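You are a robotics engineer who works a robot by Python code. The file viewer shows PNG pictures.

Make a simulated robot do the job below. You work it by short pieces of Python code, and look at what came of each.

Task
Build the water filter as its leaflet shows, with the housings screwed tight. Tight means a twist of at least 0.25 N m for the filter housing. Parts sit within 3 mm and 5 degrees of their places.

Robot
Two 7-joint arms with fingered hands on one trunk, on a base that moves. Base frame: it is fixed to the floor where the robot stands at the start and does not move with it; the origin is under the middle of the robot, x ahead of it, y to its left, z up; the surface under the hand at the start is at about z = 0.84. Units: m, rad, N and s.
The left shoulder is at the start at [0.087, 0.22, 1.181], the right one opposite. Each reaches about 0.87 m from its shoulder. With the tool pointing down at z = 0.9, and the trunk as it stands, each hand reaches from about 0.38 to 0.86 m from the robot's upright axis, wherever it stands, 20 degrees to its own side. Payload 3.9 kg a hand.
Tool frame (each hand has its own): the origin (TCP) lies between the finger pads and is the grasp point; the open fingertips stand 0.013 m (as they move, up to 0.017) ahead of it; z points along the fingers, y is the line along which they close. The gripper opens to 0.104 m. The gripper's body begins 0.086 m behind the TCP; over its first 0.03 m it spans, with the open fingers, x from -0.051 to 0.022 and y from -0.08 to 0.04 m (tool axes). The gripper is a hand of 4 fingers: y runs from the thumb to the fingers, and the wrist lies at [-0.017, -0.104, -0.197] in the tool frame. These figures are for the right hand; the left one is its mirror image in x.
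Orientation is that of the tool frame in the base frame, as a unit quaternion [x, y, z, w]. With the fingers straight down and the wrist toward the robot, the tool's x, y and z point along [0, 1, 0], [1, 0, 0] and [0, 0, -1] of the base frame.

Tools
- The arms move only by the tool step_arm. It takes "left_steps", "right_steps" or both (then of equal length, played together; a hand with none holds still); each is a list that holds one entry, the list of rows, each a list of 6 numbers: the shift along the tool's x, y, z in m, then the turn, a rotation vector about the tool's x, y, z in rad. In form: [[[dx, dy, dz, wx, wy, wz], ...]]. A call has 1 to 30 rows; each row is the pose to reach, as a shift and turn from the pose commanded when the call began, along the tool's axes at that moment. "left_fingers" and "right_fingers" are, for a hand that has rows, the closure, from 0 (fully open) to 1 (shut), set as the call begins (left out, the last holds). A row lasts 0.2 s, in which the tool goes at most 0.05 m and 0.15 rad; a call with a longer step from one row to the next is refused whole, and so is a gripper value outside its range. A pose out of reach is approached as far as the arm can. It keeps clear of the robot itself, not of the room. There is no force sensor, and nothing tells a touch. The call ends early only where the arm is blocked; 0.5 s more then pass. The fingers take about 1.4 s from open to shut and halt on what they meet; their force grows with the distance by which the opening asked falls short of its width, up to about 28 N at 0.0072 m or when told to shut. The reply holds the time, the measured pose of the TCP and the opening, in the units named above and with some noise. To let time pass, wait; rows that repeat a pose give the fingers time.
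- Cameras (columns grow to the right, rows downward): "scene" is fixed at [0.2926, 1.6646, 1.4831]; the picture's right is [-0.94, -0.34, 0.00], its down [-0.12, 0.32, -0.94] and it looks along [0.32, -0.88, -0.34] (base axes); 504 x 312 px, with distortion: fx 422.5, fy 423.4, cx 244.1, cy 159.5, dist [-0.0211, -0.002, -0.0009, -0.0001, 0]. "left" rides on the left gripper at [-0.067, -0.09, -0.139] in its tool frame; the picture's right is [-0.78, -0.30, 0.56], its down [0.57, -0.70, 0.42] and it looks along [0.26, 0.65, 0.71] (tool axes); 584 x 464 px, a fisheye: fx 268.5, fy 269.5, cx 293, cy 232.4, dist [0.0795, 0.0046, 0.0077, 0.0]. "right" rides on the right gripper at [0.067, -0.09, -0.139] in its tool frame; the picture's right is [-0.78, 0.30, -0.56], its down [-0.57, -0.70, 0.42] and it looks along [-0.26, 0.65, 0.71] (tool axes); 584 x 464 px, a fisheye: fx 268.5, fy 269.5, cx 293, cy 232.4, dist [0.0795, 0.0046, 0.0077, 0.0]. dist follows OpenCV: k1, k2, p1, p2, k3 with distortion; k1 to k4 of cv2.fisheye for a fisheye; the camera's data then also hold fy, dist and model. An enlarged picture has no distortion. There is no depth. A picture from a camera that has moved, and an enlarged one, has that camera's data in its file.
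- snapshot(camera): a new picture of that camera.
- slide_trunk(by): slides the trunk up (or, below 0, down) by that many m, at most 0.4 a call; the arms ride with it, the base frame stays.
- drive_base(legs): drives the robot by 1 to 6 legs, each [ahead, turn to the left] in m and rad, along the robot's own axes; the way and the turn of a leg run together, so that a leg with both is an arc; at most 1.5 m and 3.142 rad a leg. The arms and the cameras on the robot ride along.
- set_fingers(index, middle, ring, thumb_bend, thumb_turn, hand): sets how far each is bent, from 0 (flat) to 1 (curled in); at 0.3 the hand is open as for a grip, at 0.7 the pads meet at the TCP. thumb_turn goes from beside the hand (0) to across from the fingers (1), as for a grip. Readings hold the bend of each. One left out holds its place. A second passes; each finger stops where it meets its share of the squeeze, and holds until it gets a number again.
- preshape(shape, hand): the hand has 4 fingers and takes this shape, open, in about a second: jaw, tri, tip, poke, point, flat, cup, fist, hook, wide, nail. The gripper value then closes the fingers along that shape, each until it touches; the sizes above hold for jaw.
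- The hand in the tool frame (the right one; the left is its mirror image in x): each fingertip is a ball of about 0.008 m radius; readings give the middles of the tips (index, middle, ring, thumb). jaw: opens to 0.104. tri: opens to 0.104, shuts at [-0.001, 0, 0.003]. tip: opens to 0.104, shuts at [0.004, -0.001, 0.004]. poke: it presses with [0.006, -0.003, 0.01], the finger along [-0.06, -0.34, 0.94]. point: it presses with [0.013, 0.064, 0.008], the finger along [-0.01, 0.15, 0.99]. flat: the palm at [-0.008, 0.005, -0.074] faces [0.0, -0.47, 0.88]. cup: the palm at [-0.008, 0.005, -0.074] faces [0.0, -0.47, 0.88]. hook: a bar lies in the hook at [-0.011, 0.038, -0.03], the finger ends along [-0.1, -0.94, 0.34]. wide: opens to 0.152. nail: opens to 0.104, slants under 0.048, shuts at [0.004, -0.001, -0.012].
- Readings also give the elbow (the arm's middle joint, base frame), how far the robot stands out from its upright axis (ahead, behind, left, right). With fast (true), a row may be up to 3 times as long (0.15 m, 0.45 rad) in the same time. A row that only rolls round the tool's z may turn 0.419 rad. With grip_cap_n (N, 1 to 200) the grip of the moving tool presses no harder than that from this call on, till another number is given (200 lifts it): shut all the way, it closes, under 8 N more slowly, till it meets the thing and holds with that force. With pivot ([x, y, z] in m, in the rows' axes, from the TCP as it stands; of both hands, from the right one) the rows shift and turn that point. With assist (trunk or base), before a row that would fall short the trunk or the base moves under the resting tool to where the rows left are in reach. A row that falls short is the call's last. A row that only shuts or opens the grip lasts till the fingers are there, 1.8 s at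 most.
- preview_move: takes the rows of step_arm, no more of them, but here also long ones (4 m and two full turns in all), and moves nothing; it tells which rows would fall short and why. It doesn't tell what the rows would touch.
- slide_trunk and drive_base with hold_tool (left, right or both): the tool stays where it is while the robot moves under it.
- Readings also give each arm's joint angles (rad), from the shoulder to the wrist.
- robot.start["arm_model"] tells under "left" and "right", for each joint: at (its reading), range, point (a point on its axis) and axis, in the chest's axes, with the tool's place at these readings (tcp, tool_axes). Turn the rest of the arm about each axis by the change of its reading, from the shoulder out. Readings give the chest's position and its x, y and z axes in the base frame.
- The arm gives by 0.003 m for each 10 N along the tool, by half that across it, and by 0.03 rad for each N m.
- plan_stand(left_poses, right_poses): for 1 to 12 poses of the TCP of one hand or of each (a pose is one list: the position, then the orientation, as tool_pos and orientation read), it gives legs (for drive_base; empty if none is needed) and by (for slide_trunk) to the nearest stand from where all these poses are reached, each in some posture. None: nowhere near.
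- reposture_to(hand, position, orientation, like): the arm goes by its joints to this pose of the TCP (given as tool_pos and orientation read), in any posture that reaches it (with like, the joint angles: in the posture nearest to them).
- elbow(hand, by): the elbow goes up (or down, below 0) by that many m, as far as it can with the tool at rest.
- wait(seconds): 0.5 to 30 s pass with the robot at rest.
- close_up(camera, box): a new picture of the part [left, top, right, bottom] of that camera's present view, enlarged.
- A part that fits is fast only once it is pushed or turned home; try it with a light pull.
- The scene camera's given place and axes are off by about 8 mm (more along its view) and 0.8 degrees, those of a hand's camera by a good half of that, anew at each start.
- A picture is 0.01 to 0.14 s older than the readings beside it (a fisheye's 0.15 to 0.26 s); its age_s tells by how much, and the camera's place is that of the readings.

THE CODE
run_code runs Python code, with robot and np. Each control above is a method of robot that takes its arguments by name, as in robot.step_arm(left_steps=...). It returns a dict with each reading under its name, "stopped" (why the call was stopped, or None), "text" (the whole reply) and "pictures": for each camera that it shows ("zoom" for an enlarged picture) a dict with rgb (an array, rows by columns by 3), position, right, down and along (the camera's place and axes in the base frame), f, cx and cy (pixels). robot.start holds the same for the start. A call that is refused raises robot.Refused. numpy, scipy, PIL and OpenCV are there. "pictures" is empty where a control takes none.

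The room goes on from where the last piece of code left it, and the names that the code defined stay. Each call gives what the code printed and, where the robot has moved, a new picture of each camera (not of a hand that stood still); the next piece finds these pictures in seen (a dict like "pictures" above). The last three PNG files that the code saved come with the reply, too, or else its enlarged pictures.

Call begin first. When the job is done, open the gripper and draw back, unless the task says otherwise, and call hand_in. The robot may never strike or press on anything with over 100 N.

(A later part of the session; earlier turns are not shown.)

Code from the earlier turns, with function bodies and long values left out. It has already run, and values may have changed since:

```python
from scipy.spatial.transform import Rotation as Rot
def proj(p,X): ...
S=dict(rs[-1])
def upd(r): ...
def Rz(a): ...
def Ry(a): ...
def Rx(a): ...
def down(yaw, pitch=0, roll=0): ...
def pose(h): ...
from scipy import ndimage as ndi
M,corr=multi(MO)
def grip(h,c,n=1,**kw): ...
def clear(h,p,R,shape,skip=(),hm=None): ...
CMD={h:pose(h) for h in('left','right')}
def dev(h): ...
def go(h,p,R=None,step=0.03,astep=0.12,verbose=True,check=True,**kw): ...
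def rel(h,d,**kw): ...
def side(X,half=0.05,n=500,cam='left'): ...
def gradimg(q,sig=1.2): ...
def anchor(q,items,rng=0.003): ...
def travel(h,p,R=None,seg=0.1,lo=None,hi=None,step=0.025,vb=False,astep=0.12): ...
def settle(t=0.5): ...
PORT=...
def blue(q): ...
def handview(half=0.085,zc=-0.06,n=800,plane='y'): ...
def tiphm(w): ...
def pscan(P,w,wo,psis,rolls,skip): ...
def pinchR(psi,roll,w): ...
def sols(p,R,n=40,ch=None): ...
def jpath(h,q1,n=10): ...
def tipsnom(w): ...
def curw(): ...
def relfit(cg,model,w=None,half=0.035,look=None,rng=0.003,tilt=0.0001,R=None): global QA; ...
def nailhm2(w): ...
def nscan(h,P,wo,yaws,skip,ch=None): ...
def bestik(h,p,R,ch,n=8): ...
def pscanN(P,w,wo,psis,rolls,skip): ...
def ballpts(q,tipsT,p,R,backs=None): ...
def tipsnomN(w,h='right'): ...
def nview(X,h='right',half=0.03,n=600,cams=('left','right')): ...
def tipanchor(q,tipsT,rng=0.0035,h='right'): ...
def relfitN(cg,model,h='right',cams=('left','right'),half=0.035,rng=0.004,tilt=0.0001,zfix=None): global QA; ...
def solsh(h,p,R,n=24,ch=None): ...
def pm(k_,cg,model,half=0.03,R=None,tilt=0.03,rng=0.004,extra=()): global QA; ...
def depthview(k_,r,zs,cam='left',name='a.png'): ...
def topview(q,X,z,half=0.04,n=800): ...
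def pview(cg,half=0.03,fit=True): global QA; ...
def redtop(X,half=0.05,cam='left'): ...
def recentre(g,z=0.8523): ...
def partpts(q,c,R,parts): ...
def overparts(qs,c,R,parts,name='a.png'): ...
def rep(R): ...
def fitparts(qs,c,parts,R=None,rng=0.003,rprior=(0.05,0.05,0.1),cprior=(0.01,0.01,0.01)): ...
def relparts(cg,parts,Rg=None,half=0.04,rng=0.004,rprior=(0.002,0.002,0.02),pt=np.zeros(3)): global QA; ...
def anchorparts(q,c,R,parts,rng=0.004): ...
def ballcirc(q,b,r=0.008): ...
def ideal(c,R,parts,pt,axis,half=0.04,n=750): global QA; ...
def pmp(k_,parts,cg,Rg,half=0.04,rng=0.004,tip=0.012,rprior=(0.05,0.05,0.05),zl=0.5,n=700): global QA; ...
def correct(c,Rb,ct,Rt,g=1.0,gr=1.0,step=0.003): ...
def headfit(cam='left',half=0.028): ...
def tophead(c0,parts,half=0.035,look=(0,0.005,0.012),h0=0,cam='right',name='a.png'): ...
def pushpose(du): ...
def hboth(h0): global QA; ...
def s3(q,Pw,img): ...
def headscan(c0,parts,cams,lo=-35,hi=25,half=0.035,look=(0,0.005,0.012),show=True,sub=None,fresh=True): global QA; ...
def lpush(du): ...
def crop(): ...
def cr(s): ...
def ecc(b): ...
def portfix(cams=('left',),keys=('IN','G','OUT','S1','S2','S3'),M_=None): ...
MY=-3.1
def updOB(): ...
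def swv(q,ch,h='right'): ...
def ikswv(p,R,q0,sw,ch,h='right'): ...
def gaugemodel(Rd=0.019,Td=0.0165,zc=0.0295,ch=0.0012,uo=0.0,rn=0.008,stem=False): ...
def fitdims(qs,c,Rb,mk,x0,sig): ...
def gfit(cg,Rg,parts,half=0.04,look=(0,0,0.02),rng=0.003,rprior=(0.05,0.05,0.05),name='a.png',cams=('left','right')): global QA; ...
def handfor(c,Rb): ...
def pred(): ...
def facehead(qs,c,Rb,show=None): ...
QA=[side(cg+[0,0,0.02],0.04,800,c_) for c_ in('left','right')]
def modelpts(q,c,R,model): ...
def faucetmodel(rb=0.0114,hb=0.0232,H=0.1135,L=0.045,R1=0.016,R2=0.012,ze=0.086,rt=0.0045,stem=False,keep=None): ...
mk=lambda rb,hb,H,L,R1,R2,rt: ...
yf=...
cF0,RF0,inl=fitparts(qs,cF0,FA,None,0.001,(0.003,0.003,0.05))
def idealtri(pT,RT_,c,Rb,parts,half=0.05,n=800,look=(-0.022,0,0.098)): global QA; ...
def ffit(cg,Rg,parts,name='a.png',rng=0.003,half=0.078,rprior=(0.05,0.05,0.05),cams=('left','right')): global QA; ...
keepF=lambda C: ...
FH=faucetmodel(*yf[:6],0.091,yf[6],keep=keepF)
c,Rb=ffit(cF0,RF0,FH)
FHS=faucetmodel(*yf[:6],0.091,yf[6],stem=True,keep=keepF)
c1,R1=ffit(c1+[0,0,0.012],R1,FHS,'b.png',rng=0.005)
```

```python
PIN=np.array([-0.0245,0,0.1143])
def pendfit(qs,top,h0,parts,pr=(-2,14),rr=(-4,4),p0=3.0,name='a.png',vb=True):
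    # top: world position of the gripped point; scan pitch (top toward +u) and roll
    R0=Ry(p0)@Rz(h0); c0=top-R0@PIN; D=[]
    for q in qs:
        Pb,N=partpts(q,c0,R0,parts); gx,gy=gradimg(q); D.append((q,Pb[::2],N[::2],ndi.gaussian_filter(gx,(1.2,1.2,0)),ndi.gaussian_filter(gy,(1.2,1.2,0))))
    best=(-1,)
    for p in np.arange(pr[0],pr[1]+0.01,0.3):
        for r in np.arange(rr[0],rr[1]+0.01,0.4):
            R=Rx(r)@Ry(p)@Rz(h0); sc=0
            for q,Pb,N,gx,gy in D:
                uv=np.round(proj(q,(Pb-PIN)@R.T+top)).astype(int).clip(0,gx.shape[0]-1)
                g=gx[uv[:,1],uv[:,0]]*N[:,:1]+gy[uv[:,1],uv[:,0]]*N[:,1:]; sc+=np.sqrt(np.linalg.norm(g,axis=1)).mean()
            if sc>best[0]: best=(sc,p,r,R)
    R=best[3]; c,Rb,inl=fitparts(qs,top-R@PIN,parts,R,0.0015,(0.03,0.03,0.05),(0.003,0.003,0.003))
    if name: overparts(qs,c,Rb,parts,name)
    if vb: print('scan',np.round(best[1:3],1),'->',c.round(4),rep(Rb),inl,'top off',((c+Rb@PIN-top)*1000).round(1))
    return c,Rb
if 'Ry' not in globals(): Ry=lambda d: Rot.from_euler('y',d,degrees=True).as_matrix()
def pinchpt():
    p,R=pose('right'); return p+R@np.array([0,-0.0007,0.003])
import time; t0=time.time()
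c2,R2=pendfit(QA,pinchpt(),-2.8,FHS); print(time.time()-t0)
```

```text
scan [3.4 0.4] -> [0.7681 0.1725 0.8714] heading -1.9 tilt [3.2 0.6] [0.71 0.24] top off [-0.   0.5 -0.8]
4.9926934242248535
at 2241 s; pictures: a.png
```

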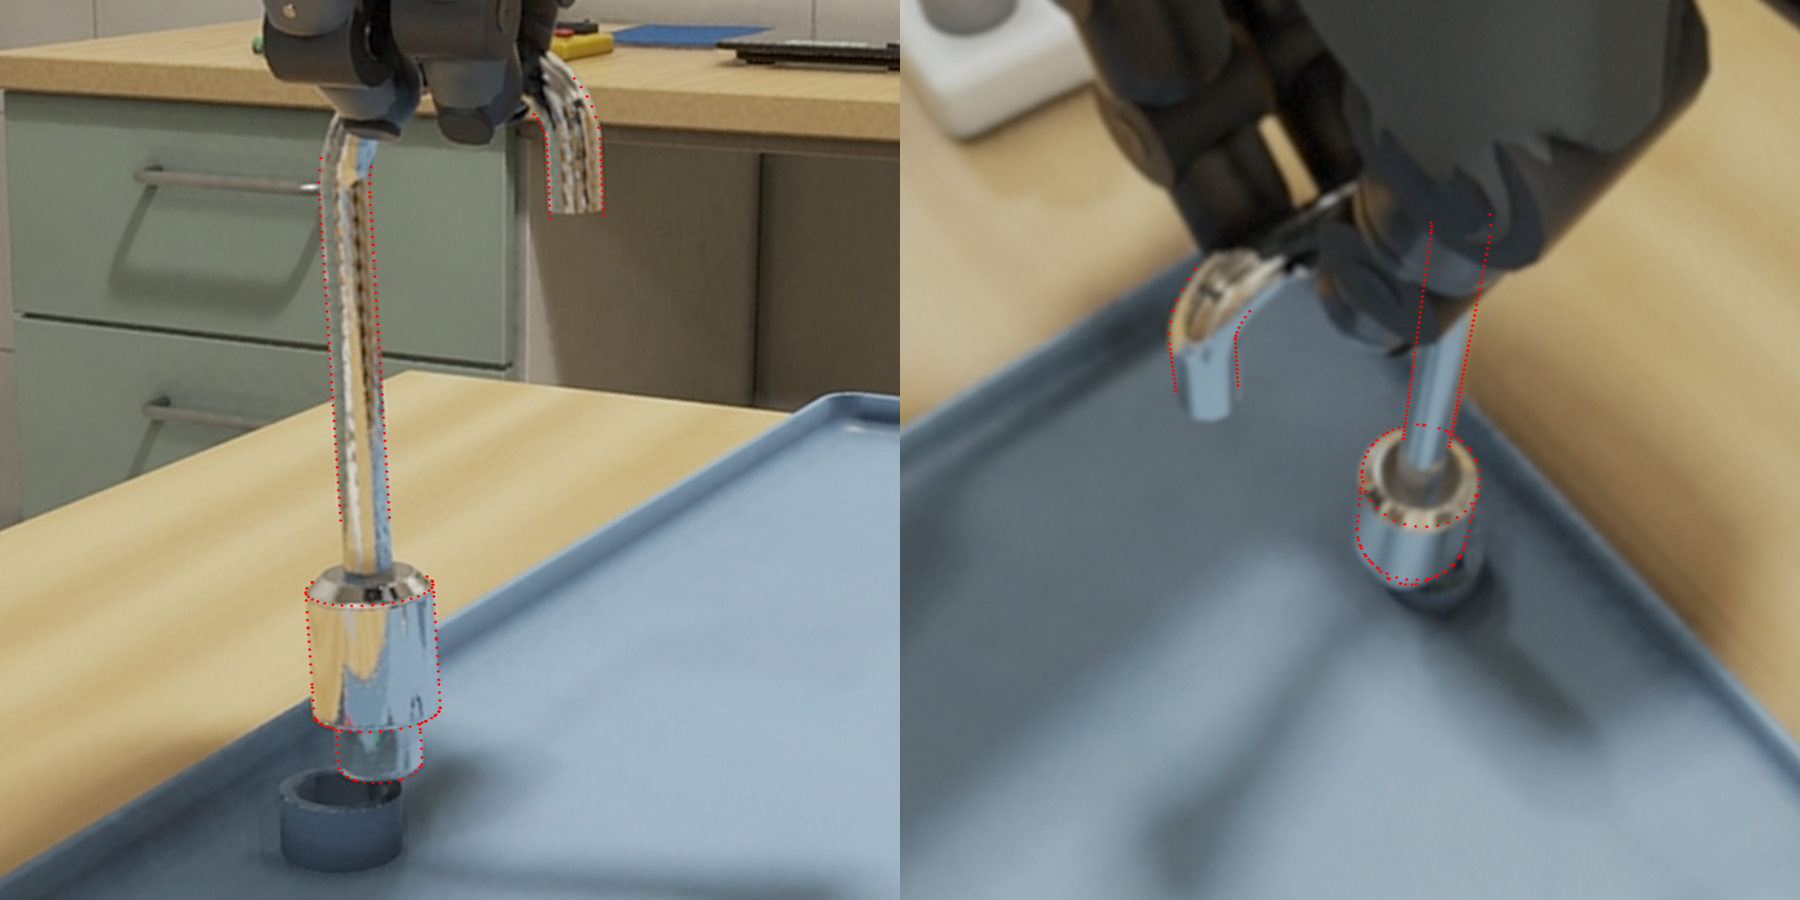

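```python
def fsnap(look,half=0.078,n=900):
    r=upd(robot.wait(seconds=0.5)); return [side(look,half,n,c_) for c_ in('left','right')],pinchpt(),r['time']
lookF=c2+np.array([-0.014,0,0.05])
A1=fsnap(lookF); A2=fsnap(lookF)
for A in (A1,A2):
    print(A[2]); c2,R2=pendfit(A[0],A[1],-2.8,FHS,pr=(2,7),rr=(-1.6,1.6),p0=3.5)
print(S['right_finger_gap'],(np.array(S['right_fingertips'])*1000).round(1).tolist())
```

```text
2241.4
scan [3.5 0.4] -> [0.768  0.1727 0.8715] heading -2.1 tilt [3.2 0.4] [0.71 0.26] top off [ 0.   0.4 -0.7]
2241.9
scan [3.5 0.4] -> [0.768  0.1727 0.8715] heading -2.0 tilt [3.2 0.4] [0.7  0.28] top off [ 0.   0.4 -0.7]
0.0057 [[8.4, 10.0, 4.2], [-11.1, 9.2, 4.3], [-30.0, -4.6, -63.8], [0.8, -11.8, 2.3]]
at 2242 s; pictures: scene, a.png
```

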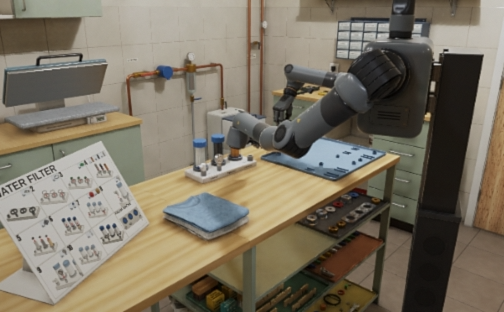

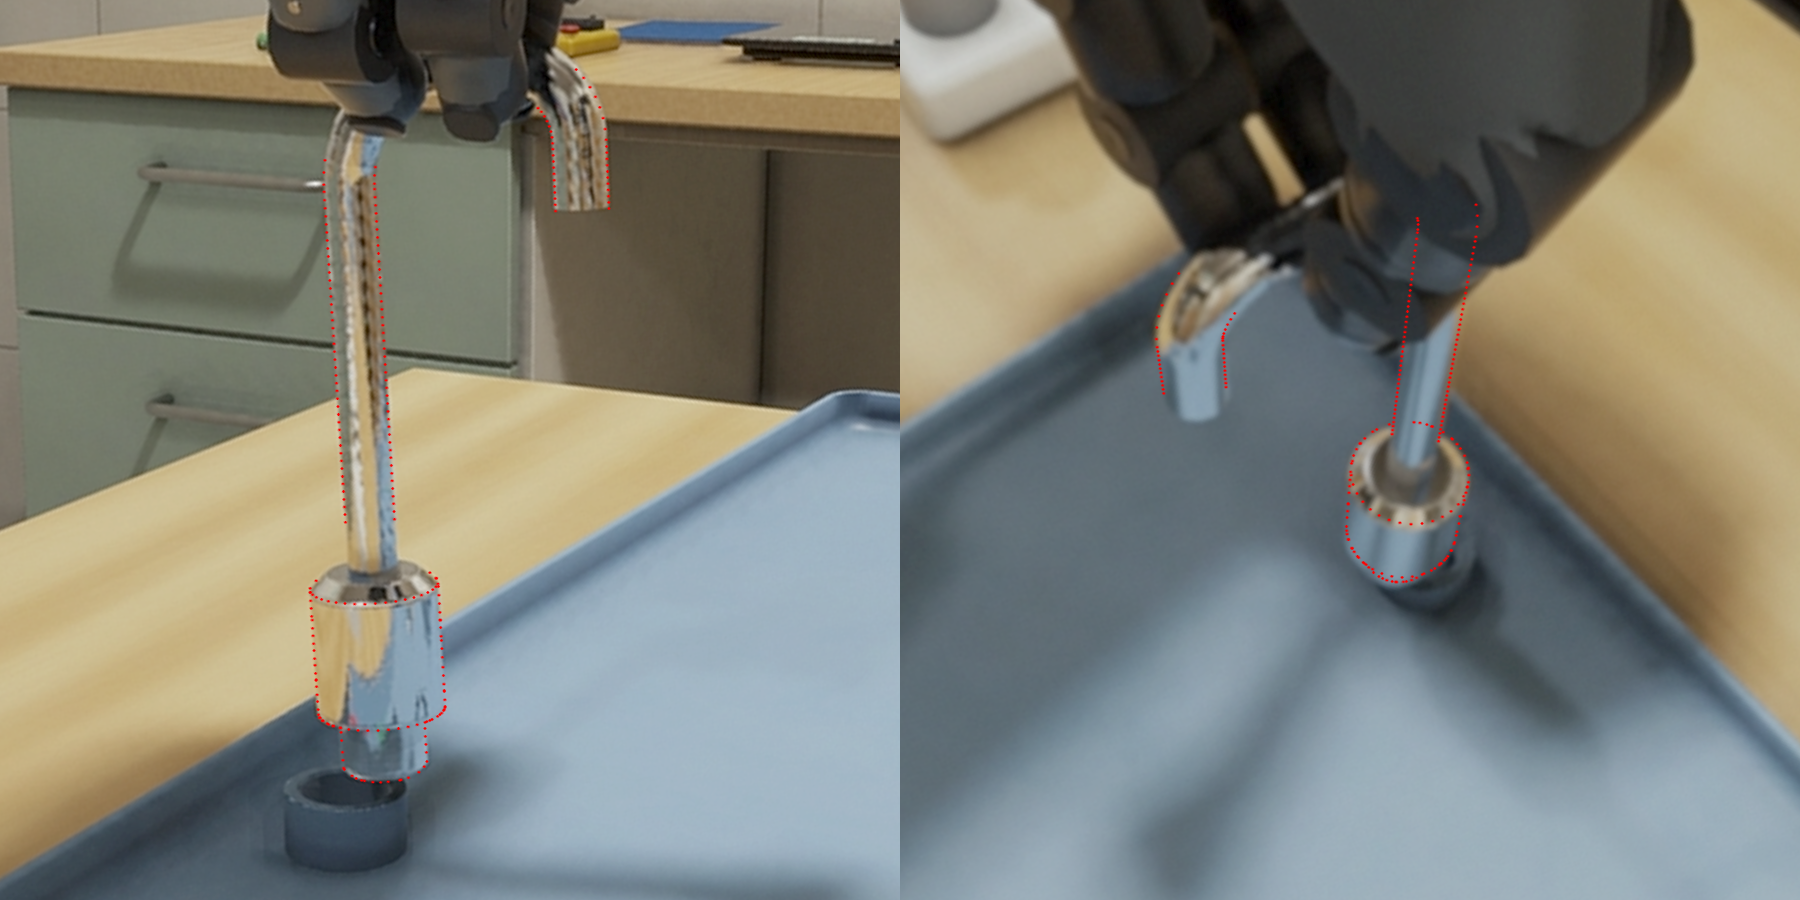

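```python
p_,Rt_=pose('right'); INH=(Rt_.T@(c2-p_),Rt_.T@R2)
rel('right',[0,0,0.06],step=0.008)
travel('left',[0.66,0.54,0.98],down(-54,42))
pT,RT_=handfor(M['OUT']+[0,0,0.0115+0.028],Rz(MY)); print(pT)
print(clear('right',pT,RT_,None,('faucet',),tiphm(0.01)),clear('right',pT-[0,0,0.04],RT_,None,('faucet',),tiphm(0.03)))
travel('right',pT+[-0.01,-0.10,0.003],RT_,lo=45,hi=70,step=0.010)
travel('right',pT,RT_,lo=45,hi=70,step=0.008)
A=fsnap(M['OUT']+[-0.015,0,0.075],0.092)
qs=[anchor(q,[(M['OUT'],PORT['OUT'])],0.003) for q in A[0]]; print([q['anch'] for q in qs])
c2,R2=pendfit(qs,A[1],-3,FHS,pr=(-2,5),rr=(-2,2),p0=0.5)
print('tip',((c2+R2@[0,0,-0.0115]-M['OUT'])*1000).round(1),S['right_finger_gap'])
```

```text
right cmd [0.751  0.1753 1.0502] dev mm [-0.2  0.1  1.1] deg [-0.2  -0.16 -0.24] elbow z 1.2341
left cmd [0.66 0.54 0.98] dev [-2.9  0.4  1.3] [ 0.08  0.21 -0.26] q [ 0.6  0.3 -0.7  1.4  1.7 -0.6 -1.1] elbow z 1.1112 gap 0.015
[0.7499 0.3711 1.0465]
(0.0769, 'S3') (0.0446, 'S3')
right cmd [0.7399 0.2711 1.0495] dev [ 0.2 -0.2  2. ] [-0.02 -0.32  0.22] q [ 0.4  1.  -0.1  1.5  1.6 -1.5 -1.1] elbow z 1.2061 gap 0.0034
right cmd [0.7499 0.3711 1.0465] dev [ 1.  -0.6  1.1] [ 0.08 -0.18 -0.14] q [ 0.5  0.9 -0.2  1.5  1.5 -1.4 -0.9] elbow z 1.1924 gap 0.0035
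[(array([-1.3,  1.6]), np.float64(0.84)), (array([-0.8, -0.3]), np.float64(0.49))]
scan [1.6 1.6] -> [0.7739 0.3721 0.9287] heading -5.0 tilt [ 0.4 -1.9] [0.67 0.41] top off [-1.2  0.5 -1.7]
tip [-0.8  2.9 28.2] 0.0035
at 2253 s; pictures: scene, right, left, a.png
```

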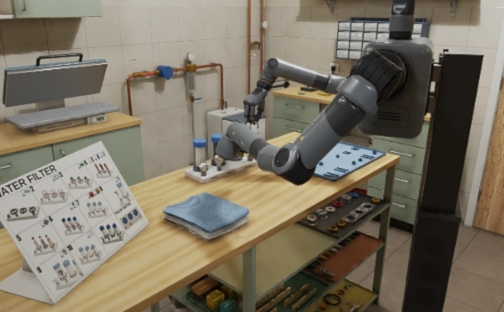

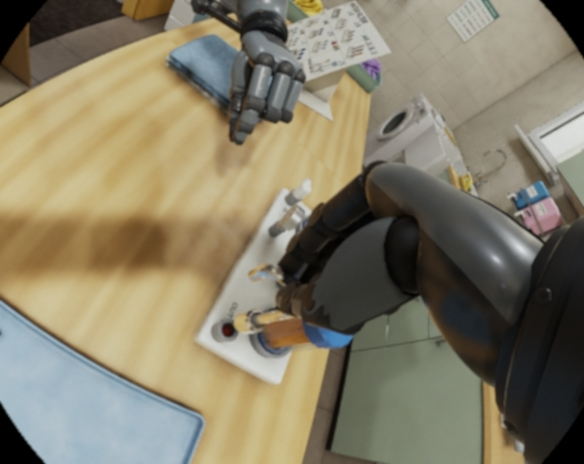

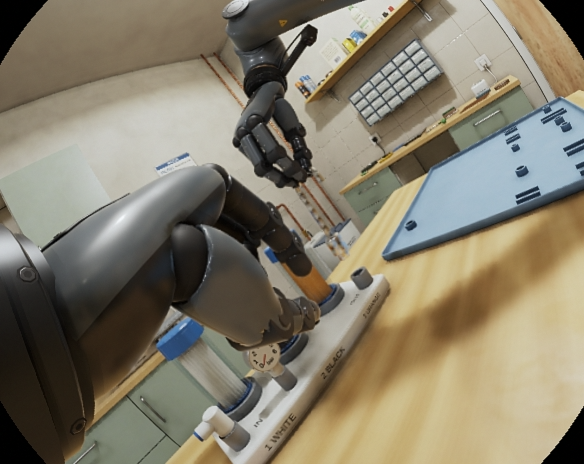

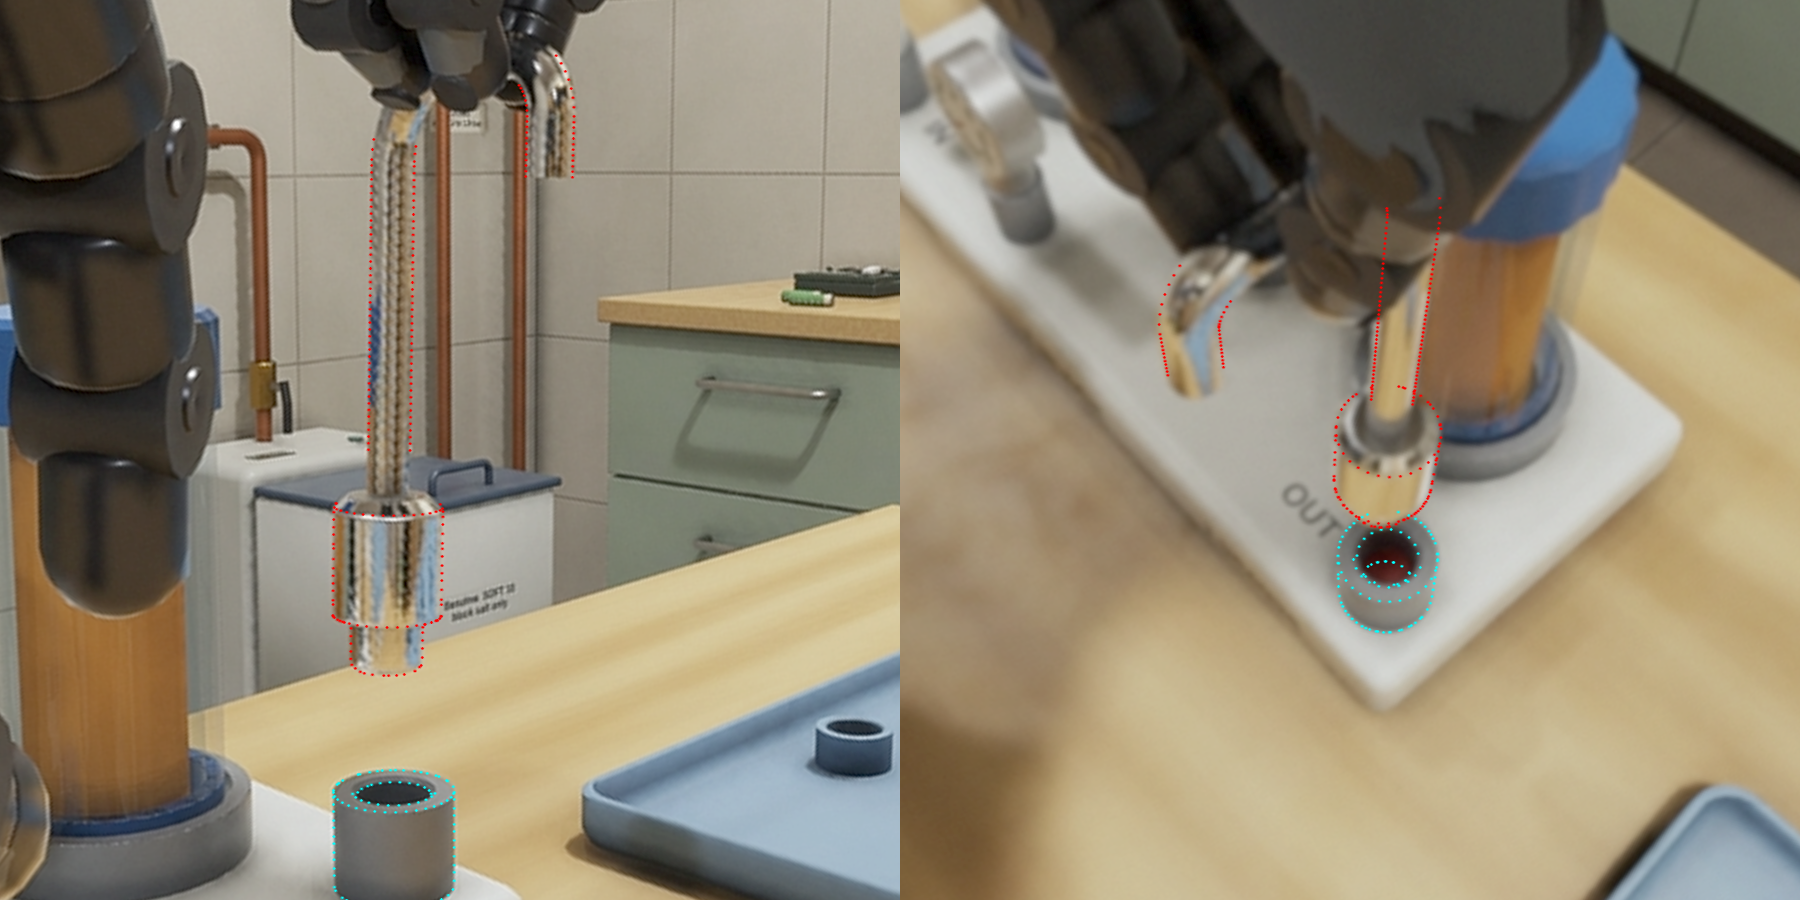

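```python
print((np.array(S['right_fingertips'])*1000).round(1).tolist())
def fmeas(c,Rb,parts=None,name='a.png'):
    parts=FHS if parts is None else parts
    A=fsnap(M['OUT']+[-0.015,0,0.052],0.082)
    global QA
    QA=[anchor(q,[(M['OUT'],PORT['OUT'])],0.003) for q in A[0]]
    h=np.degrees(np.arctan2(Rb[1,0],Rb[0,0]))
    c,Rb=pendfit(QA,c+Rb@PIN,h,parts,pr=(-2.1,3),rr=(-2.4,2.4),p0=0.3,name=name)
    print('base',((c-M['OUT'])*1000).round(1),'tip',((c+Rb@[0,0,-0.0115]-M['OUT'])*1000).round(1),'gap',S['right_finger_gap'],'dev',dev('right')[0].round(1),[q['anch'] for q in QA]); return c,Rb
c2,R2=correct(c2,R2,M['OUT']+[0,0,0.0115+0.005],Rz(MY),g=1,gr=0.8,step=0.004)
c2,R2=fmeas(c2,R2)
```

```text
[[7.7, 10.1, 3.5], [-11.1, 9.2, 4.3], [-30.0, -4.6, -63.8], [-0.1, -11.5, 3.1]]
scan [ 1.8 -0.8] -> [0.7713 0.3676 0.9049] heading -4.1 tilt [ 1.5 -0.3] [0.36 0.49] top off [-0.5 -1.5 -0.1]
base [-3.3 -1.9 15.9] tip [-3.6 -1.9  4.4] gap 0.006 dev [ 0.7 -1.2  1.5] [(array([-1.4,  1.6]), np.float64(0.76)), (array([ 0.2, -0.2]), np.float64(0.38))]
at 2255 s; pictures: scene, right, a.png
```

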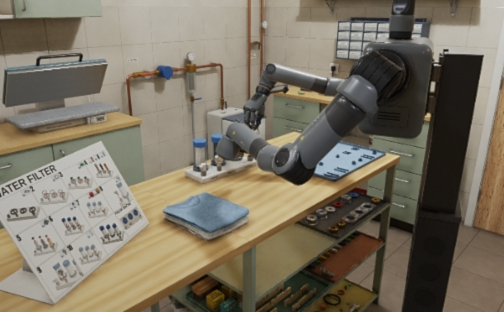

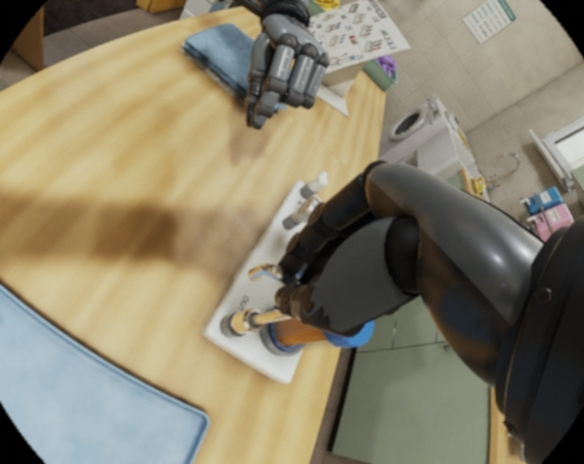

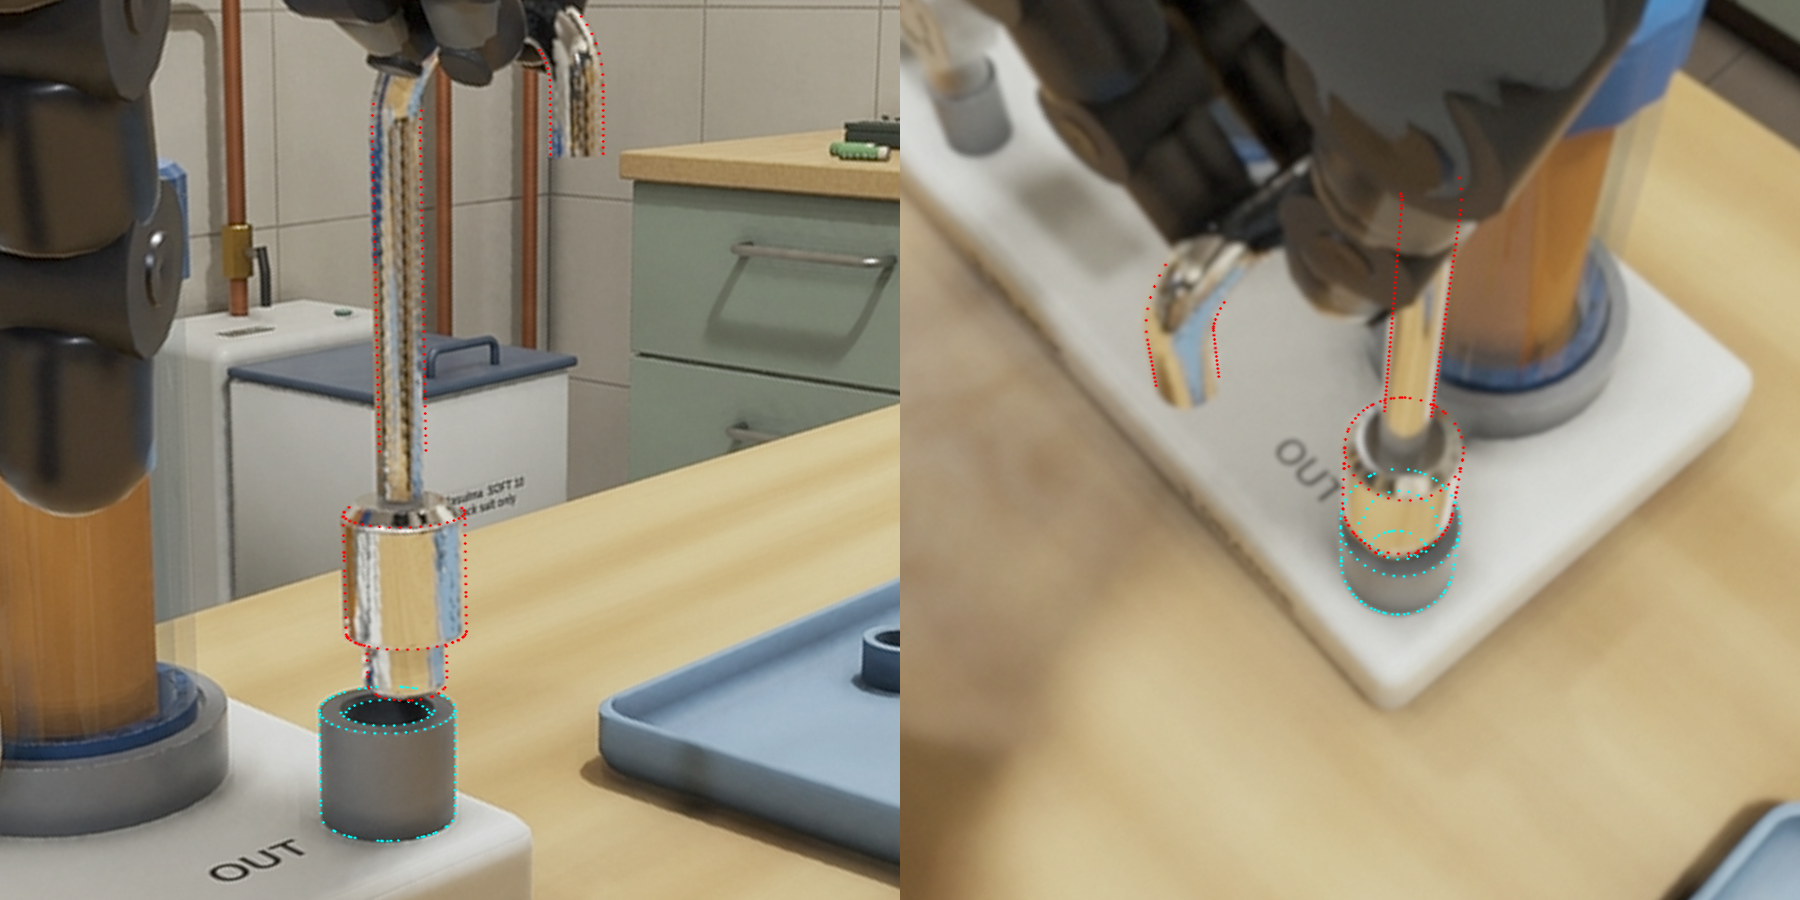

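```python
d_=np.array([0.0027,0.0019,-0.0018]); rel('right',d_,step=0.001,verbose=False)
c2,R2=fmeas(c2+d_,R2,name='b.png')
cb,Rb_,t=pmp('OUT',FHS[:1],c2,R2,half=0.032,rng=0.002,tip=0.0115,rprior=(0.005,0.005,0.005),zl=0.8,n=750)
```

```text
scan [1.8 0.8] -> [0.7731 0.3703 0.9031] heading -3.4 tilt [1.6 0.3] [0.65 0.4 ] top off [-0.8  1.7  0.1]
base [-1.6  0.7 14.1] tip [-1.9  0.7  2.6] gap 0.006 dev [-1.7 -1.   1. ] [(array([-1.2,  1.8]), np.float64(0.72)), (array([-1.6,  0.2]), np.float64(0.38))]
base mm [-1.85  0.88 14.17] tip [-2.16  0.77  2.68] heading -3.4 tilt [1.6 0.5] [0.44 0.65] [(array([-1.1,  1.6]), np.float64(0.61)), (array([-1.5,  0.4]), np.float64(0.24))] dev [-1.7 -1.   1. ]
at 2257 s; pictures: scene, b.png, a.png
```

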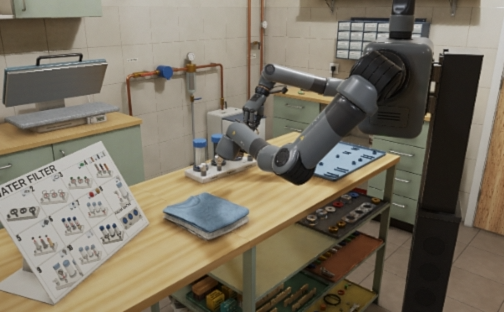

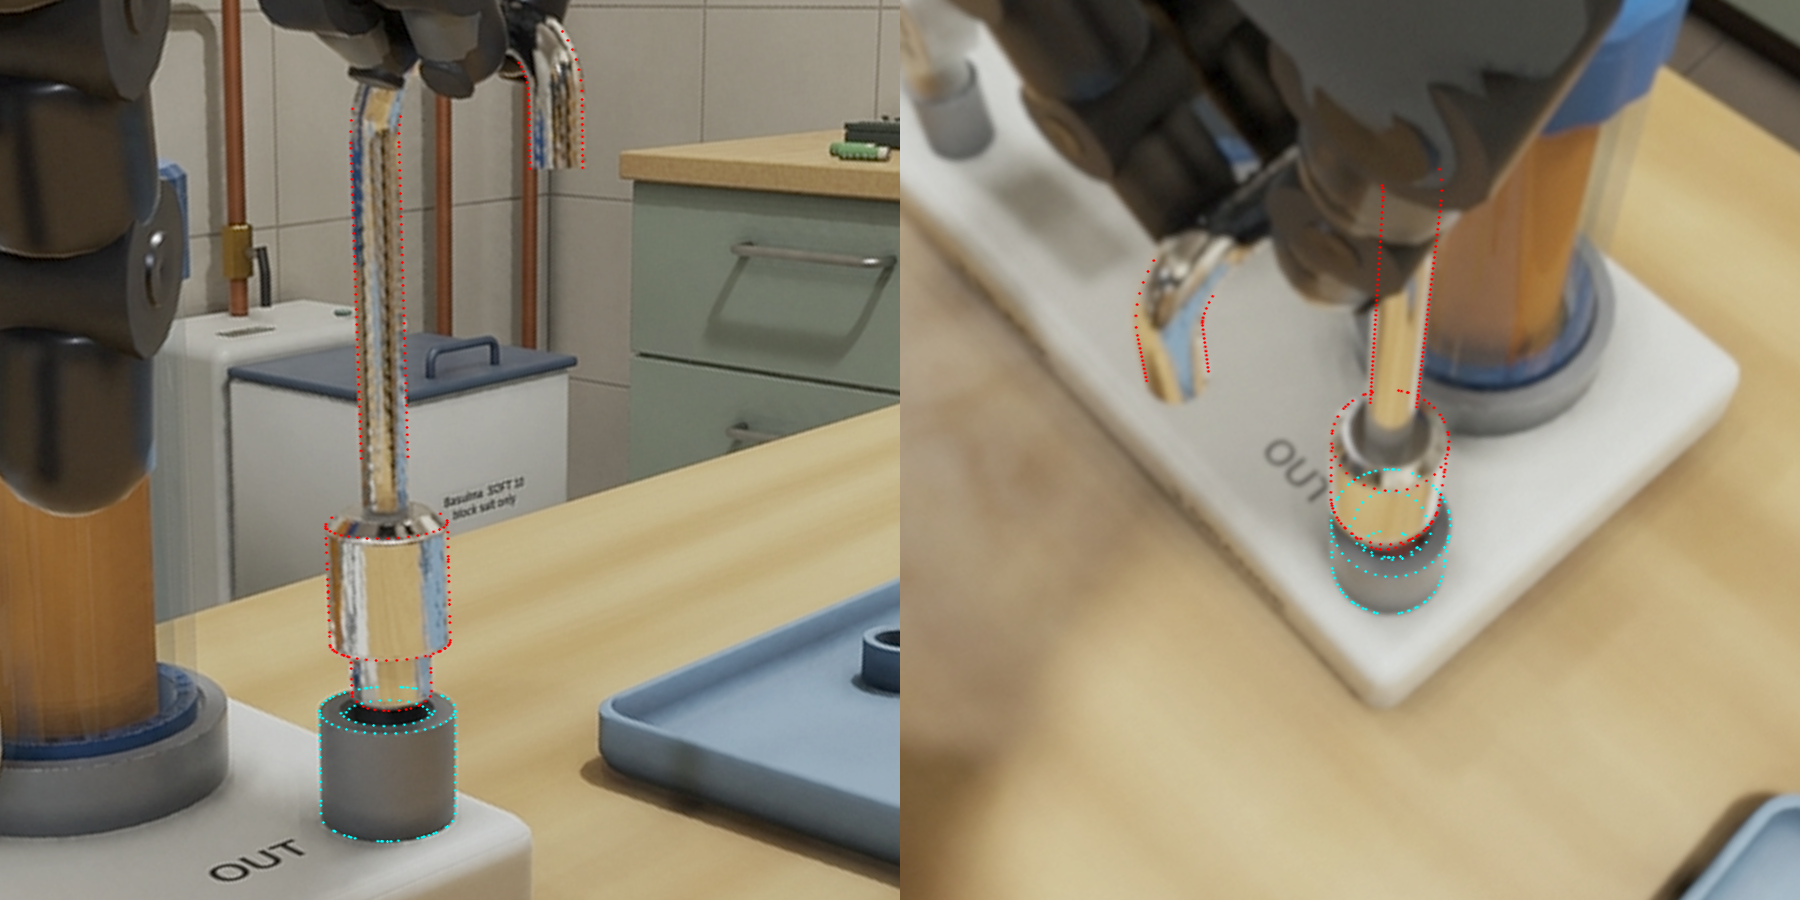

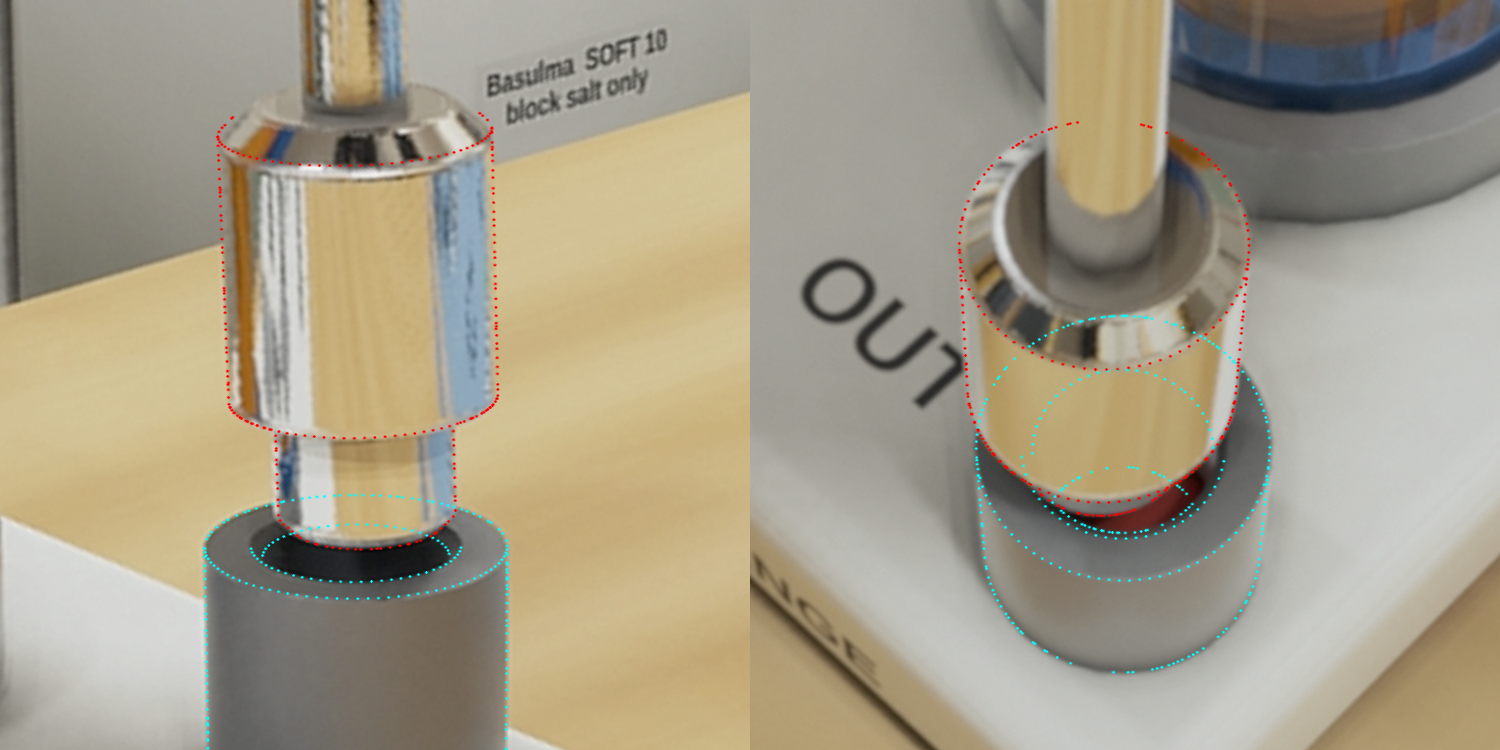

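```python
cb=(cb+c2)/2
c2,R2=correct(cb,R2,M['OUT']+[0,0,0.0115+0.0015],Rz(MY),g=1,gr=0.6,step=0.001)
cb,Rb_,t=pmp('OUT',FHS[:1],c2,R2,half=0.032,rng=0.003,tip=0.0115,rprior=(0.01,0.01,0.005),zl=0.8,n=750)
```

```text
base mm [ 0.01  0.28 13.69] tip [-0.18  0.2   2.2 ] heading -3.2 tilt [0.9 0.4] [0.47 0.65] [(array([-1.2,  1.7]), np.float64(0.61)), (array([-0.8, -0.4]), np.float64(0.29))] dev [-1.3 -0.7  1.8]
at 2258 s; pictures: scene, a.png
```

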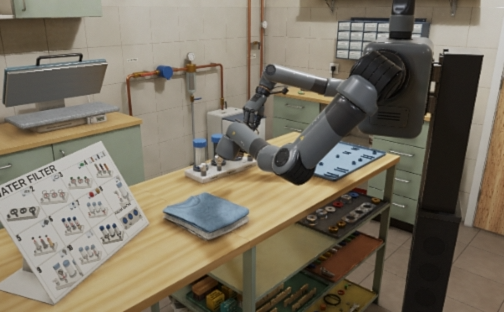

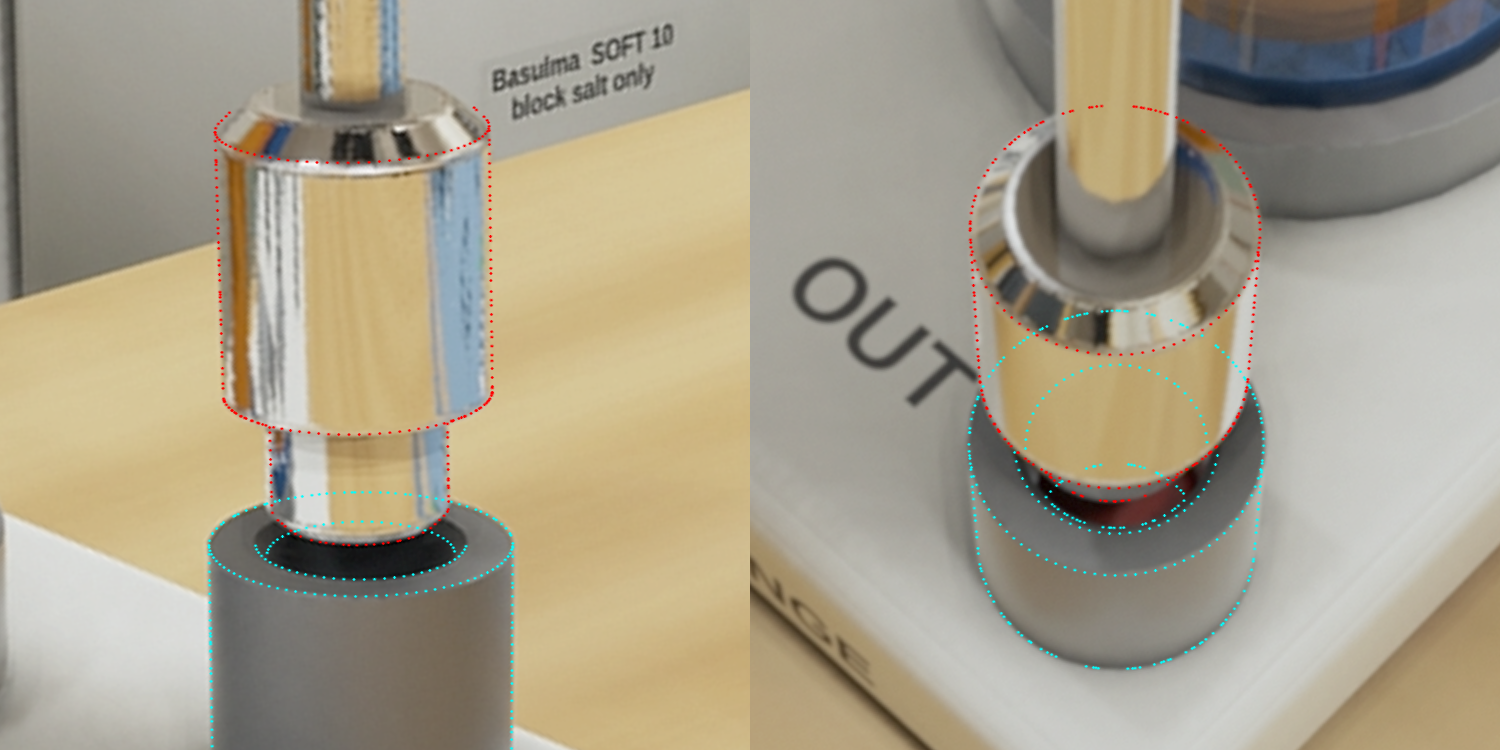

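```python
rel('right',[0,-0.0002,-0.0065],step=0.0011,verbose=False)
cb,Rb_,t=pmp('OUT',FH[:1],cb+[0,0,-0.0065],Rb_,half=0.032,rng=0.003,tip=0.0115,rprior=(0.01,0.01,0.005),zl=1.0,n=750)
c2,R2=fmeas(cb,Rb_,FH,name='b.png')
```

```text
base mm [-0.31 -0.15  7.36] tip [-0.46 -0.13 -4.14] heading -3.2 tilt [ 0.7 -0.1] [0.44 0.74] [(array([-1.1,  1.6]), np.float64(0.55)), (array([-0.5,  0. ]), np.float64(0.29))] dev [-0.6  0.5  0.4]
scan [ 0.6 -0. ] -> [0.7746 0.3692 0.8956] heading -4.9 tilt [ 1.  -0.3] [0.64 0.43] top off [ 1.   0.2 -0.6]
base [-0.  -0.3  6.6] tip [-0.2 -0.2 -4.9] gap 0.0056 dev [-0.6  0.6  0.5] [(array([-1.2,  1.6]), np.float64(0.67)), (array([-0.9,  0. ]), np.float64(0.35))]
at 2260 s; pictures: scene, right, a.png, b.png
```

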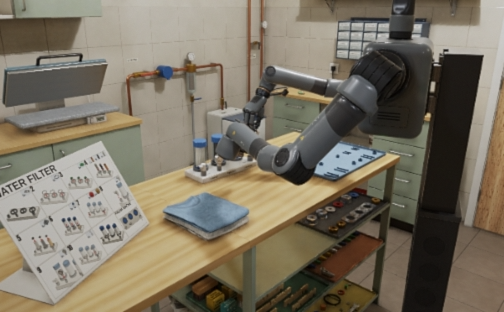

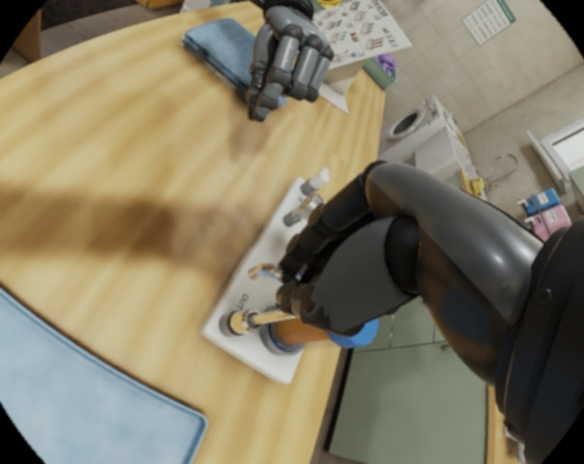

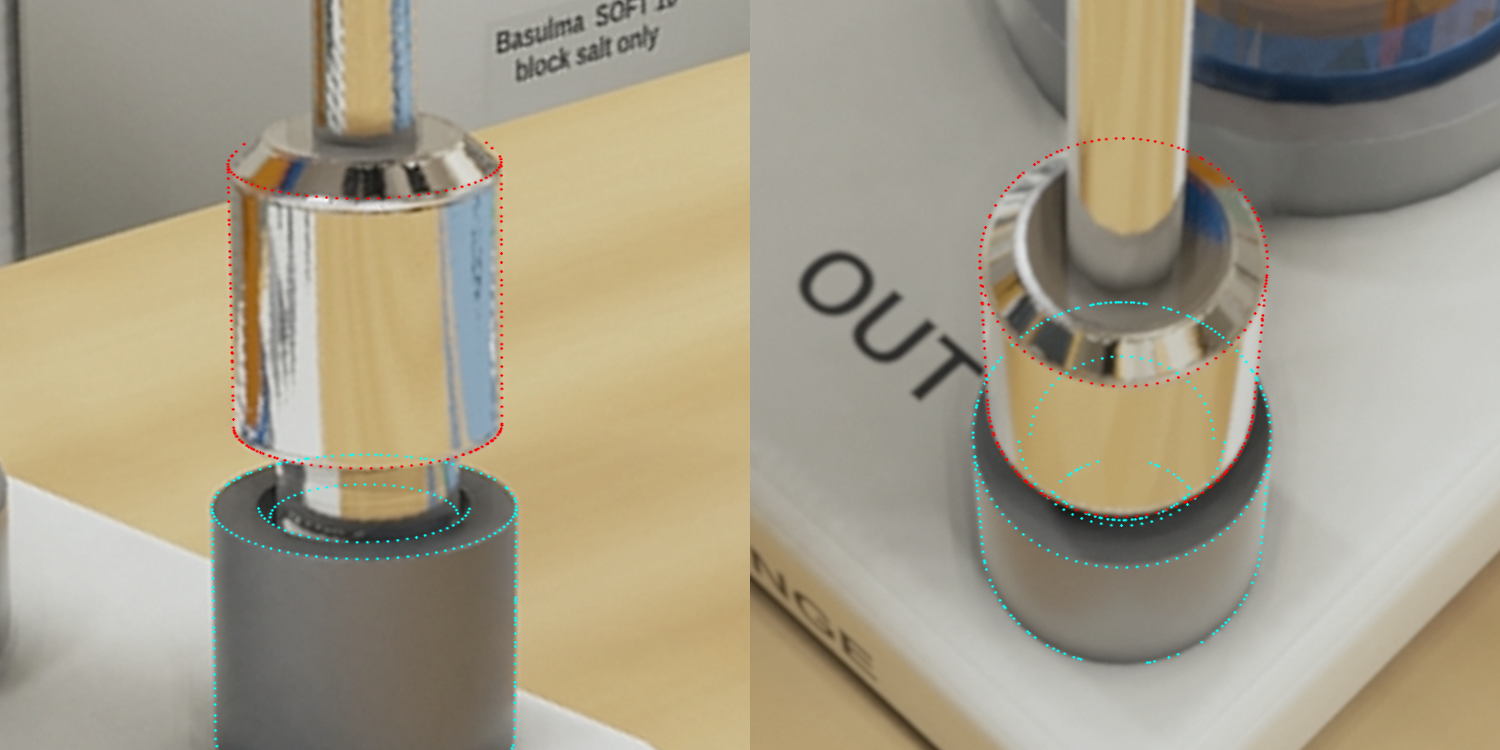

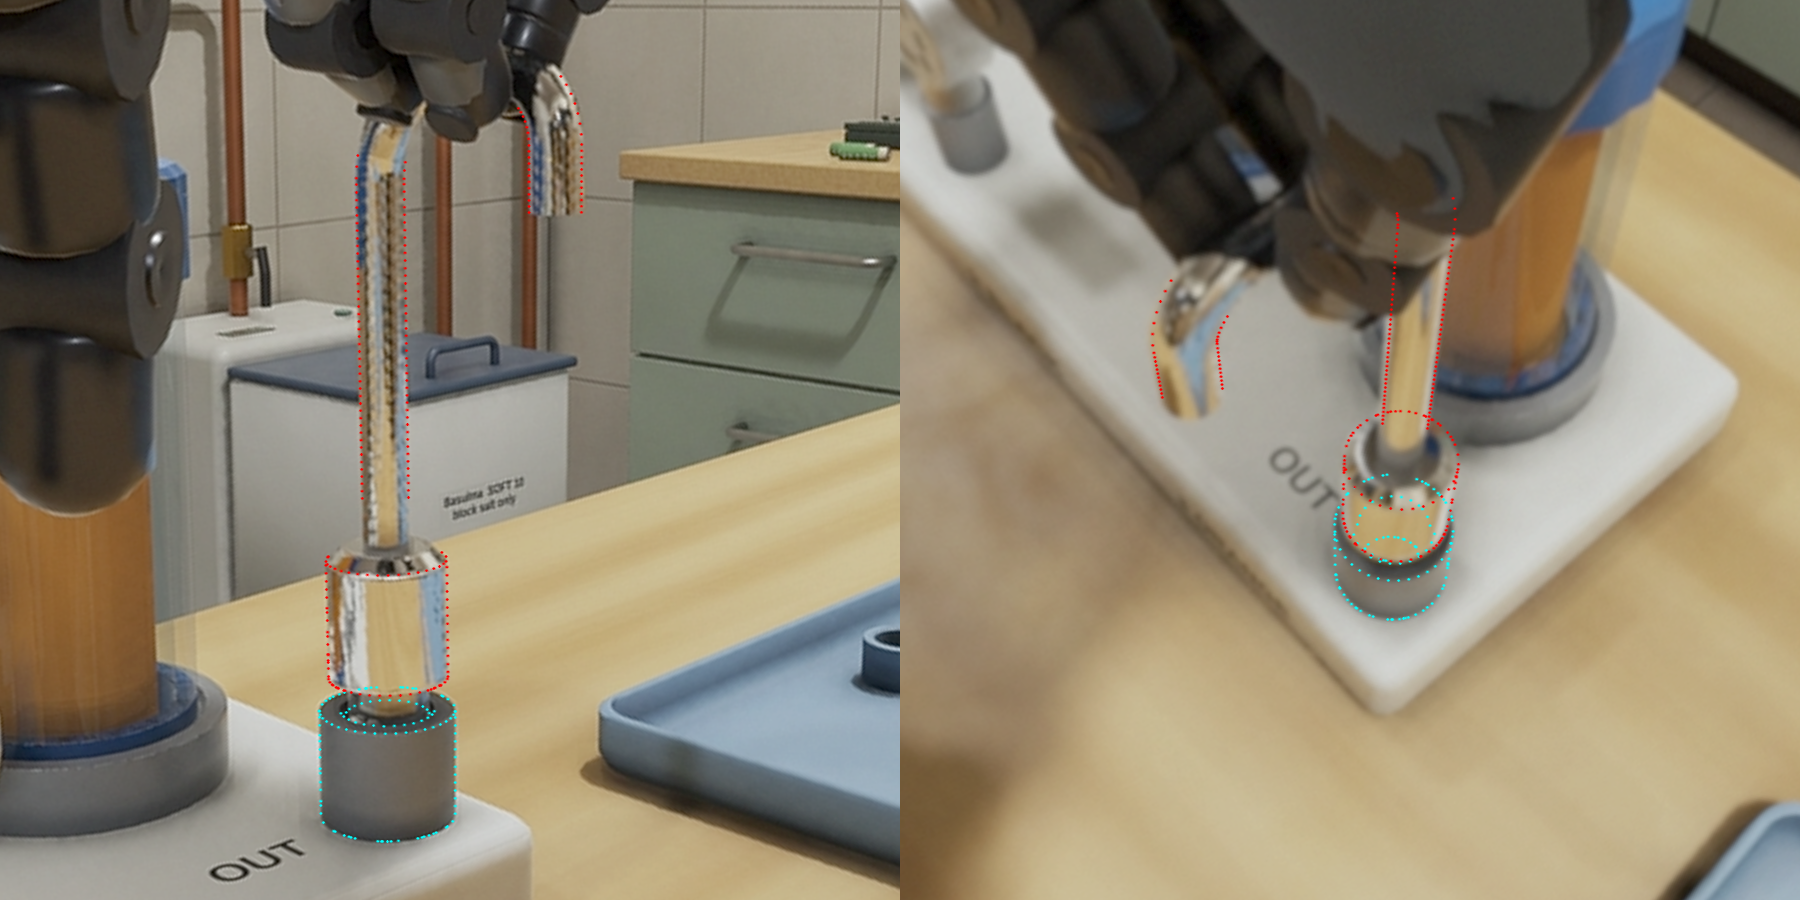

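```python
p_,R_=CMD['right']; ax=M['OUT']; Q=Rz(1.0)
go('right',ax+Q@(p_-ax)+[-0.0015,0.0002,-0.0072],Q@R_,step=0.001,verbose=False)
cb,Rb_,t=pmp('OUT',FH[:1],M['OUT']+[0,0,0.0005],Rz(-3),half=0.032,rng=0.003,tip=0.0115,rprior=(0.01,0.01,0.005),zl=1.0,n=750)
c2,R2=fmeas(cb,Rb_,FH,name='b.png')
```

```text
right cmd [0.7509 0.3712 1.0061] dev mm [-0.2  0.1  4.4] deg [ 0.03 -0.18 -0.06] elbow z 1.184
base mm [0.02 0.08 0.73] tip [  0.03   0.09 -10.77] heading -3.0 tilt [-0.1 -0.1] [0.62 0.73] [(array([-0.2,  1.5]), np.float64(0.44)), (array([-0.3,  0.4]), np.float64(0.25))] dev [-0.2  0.2  4.4]
scan [ 0. -0.] -> [0.7749 0.3695 0.8895] heading -2.0 tilt [ 0.1 -0.2] [0.69 0.53] top off [ 0.5 -0.9 -0.2]
base [ 0.3 -0.   0.5] tip [  0.3   0.  -11. ] gap 0.0038 dev [-0.2  0.2  4.4] [(array([-0.2,  1.4]), np.float64(0.5)), (array([-0.5,  0.7]), np.float64(0.36))]
at 2263 s; pictures: scene, right, a.png, b.png
```

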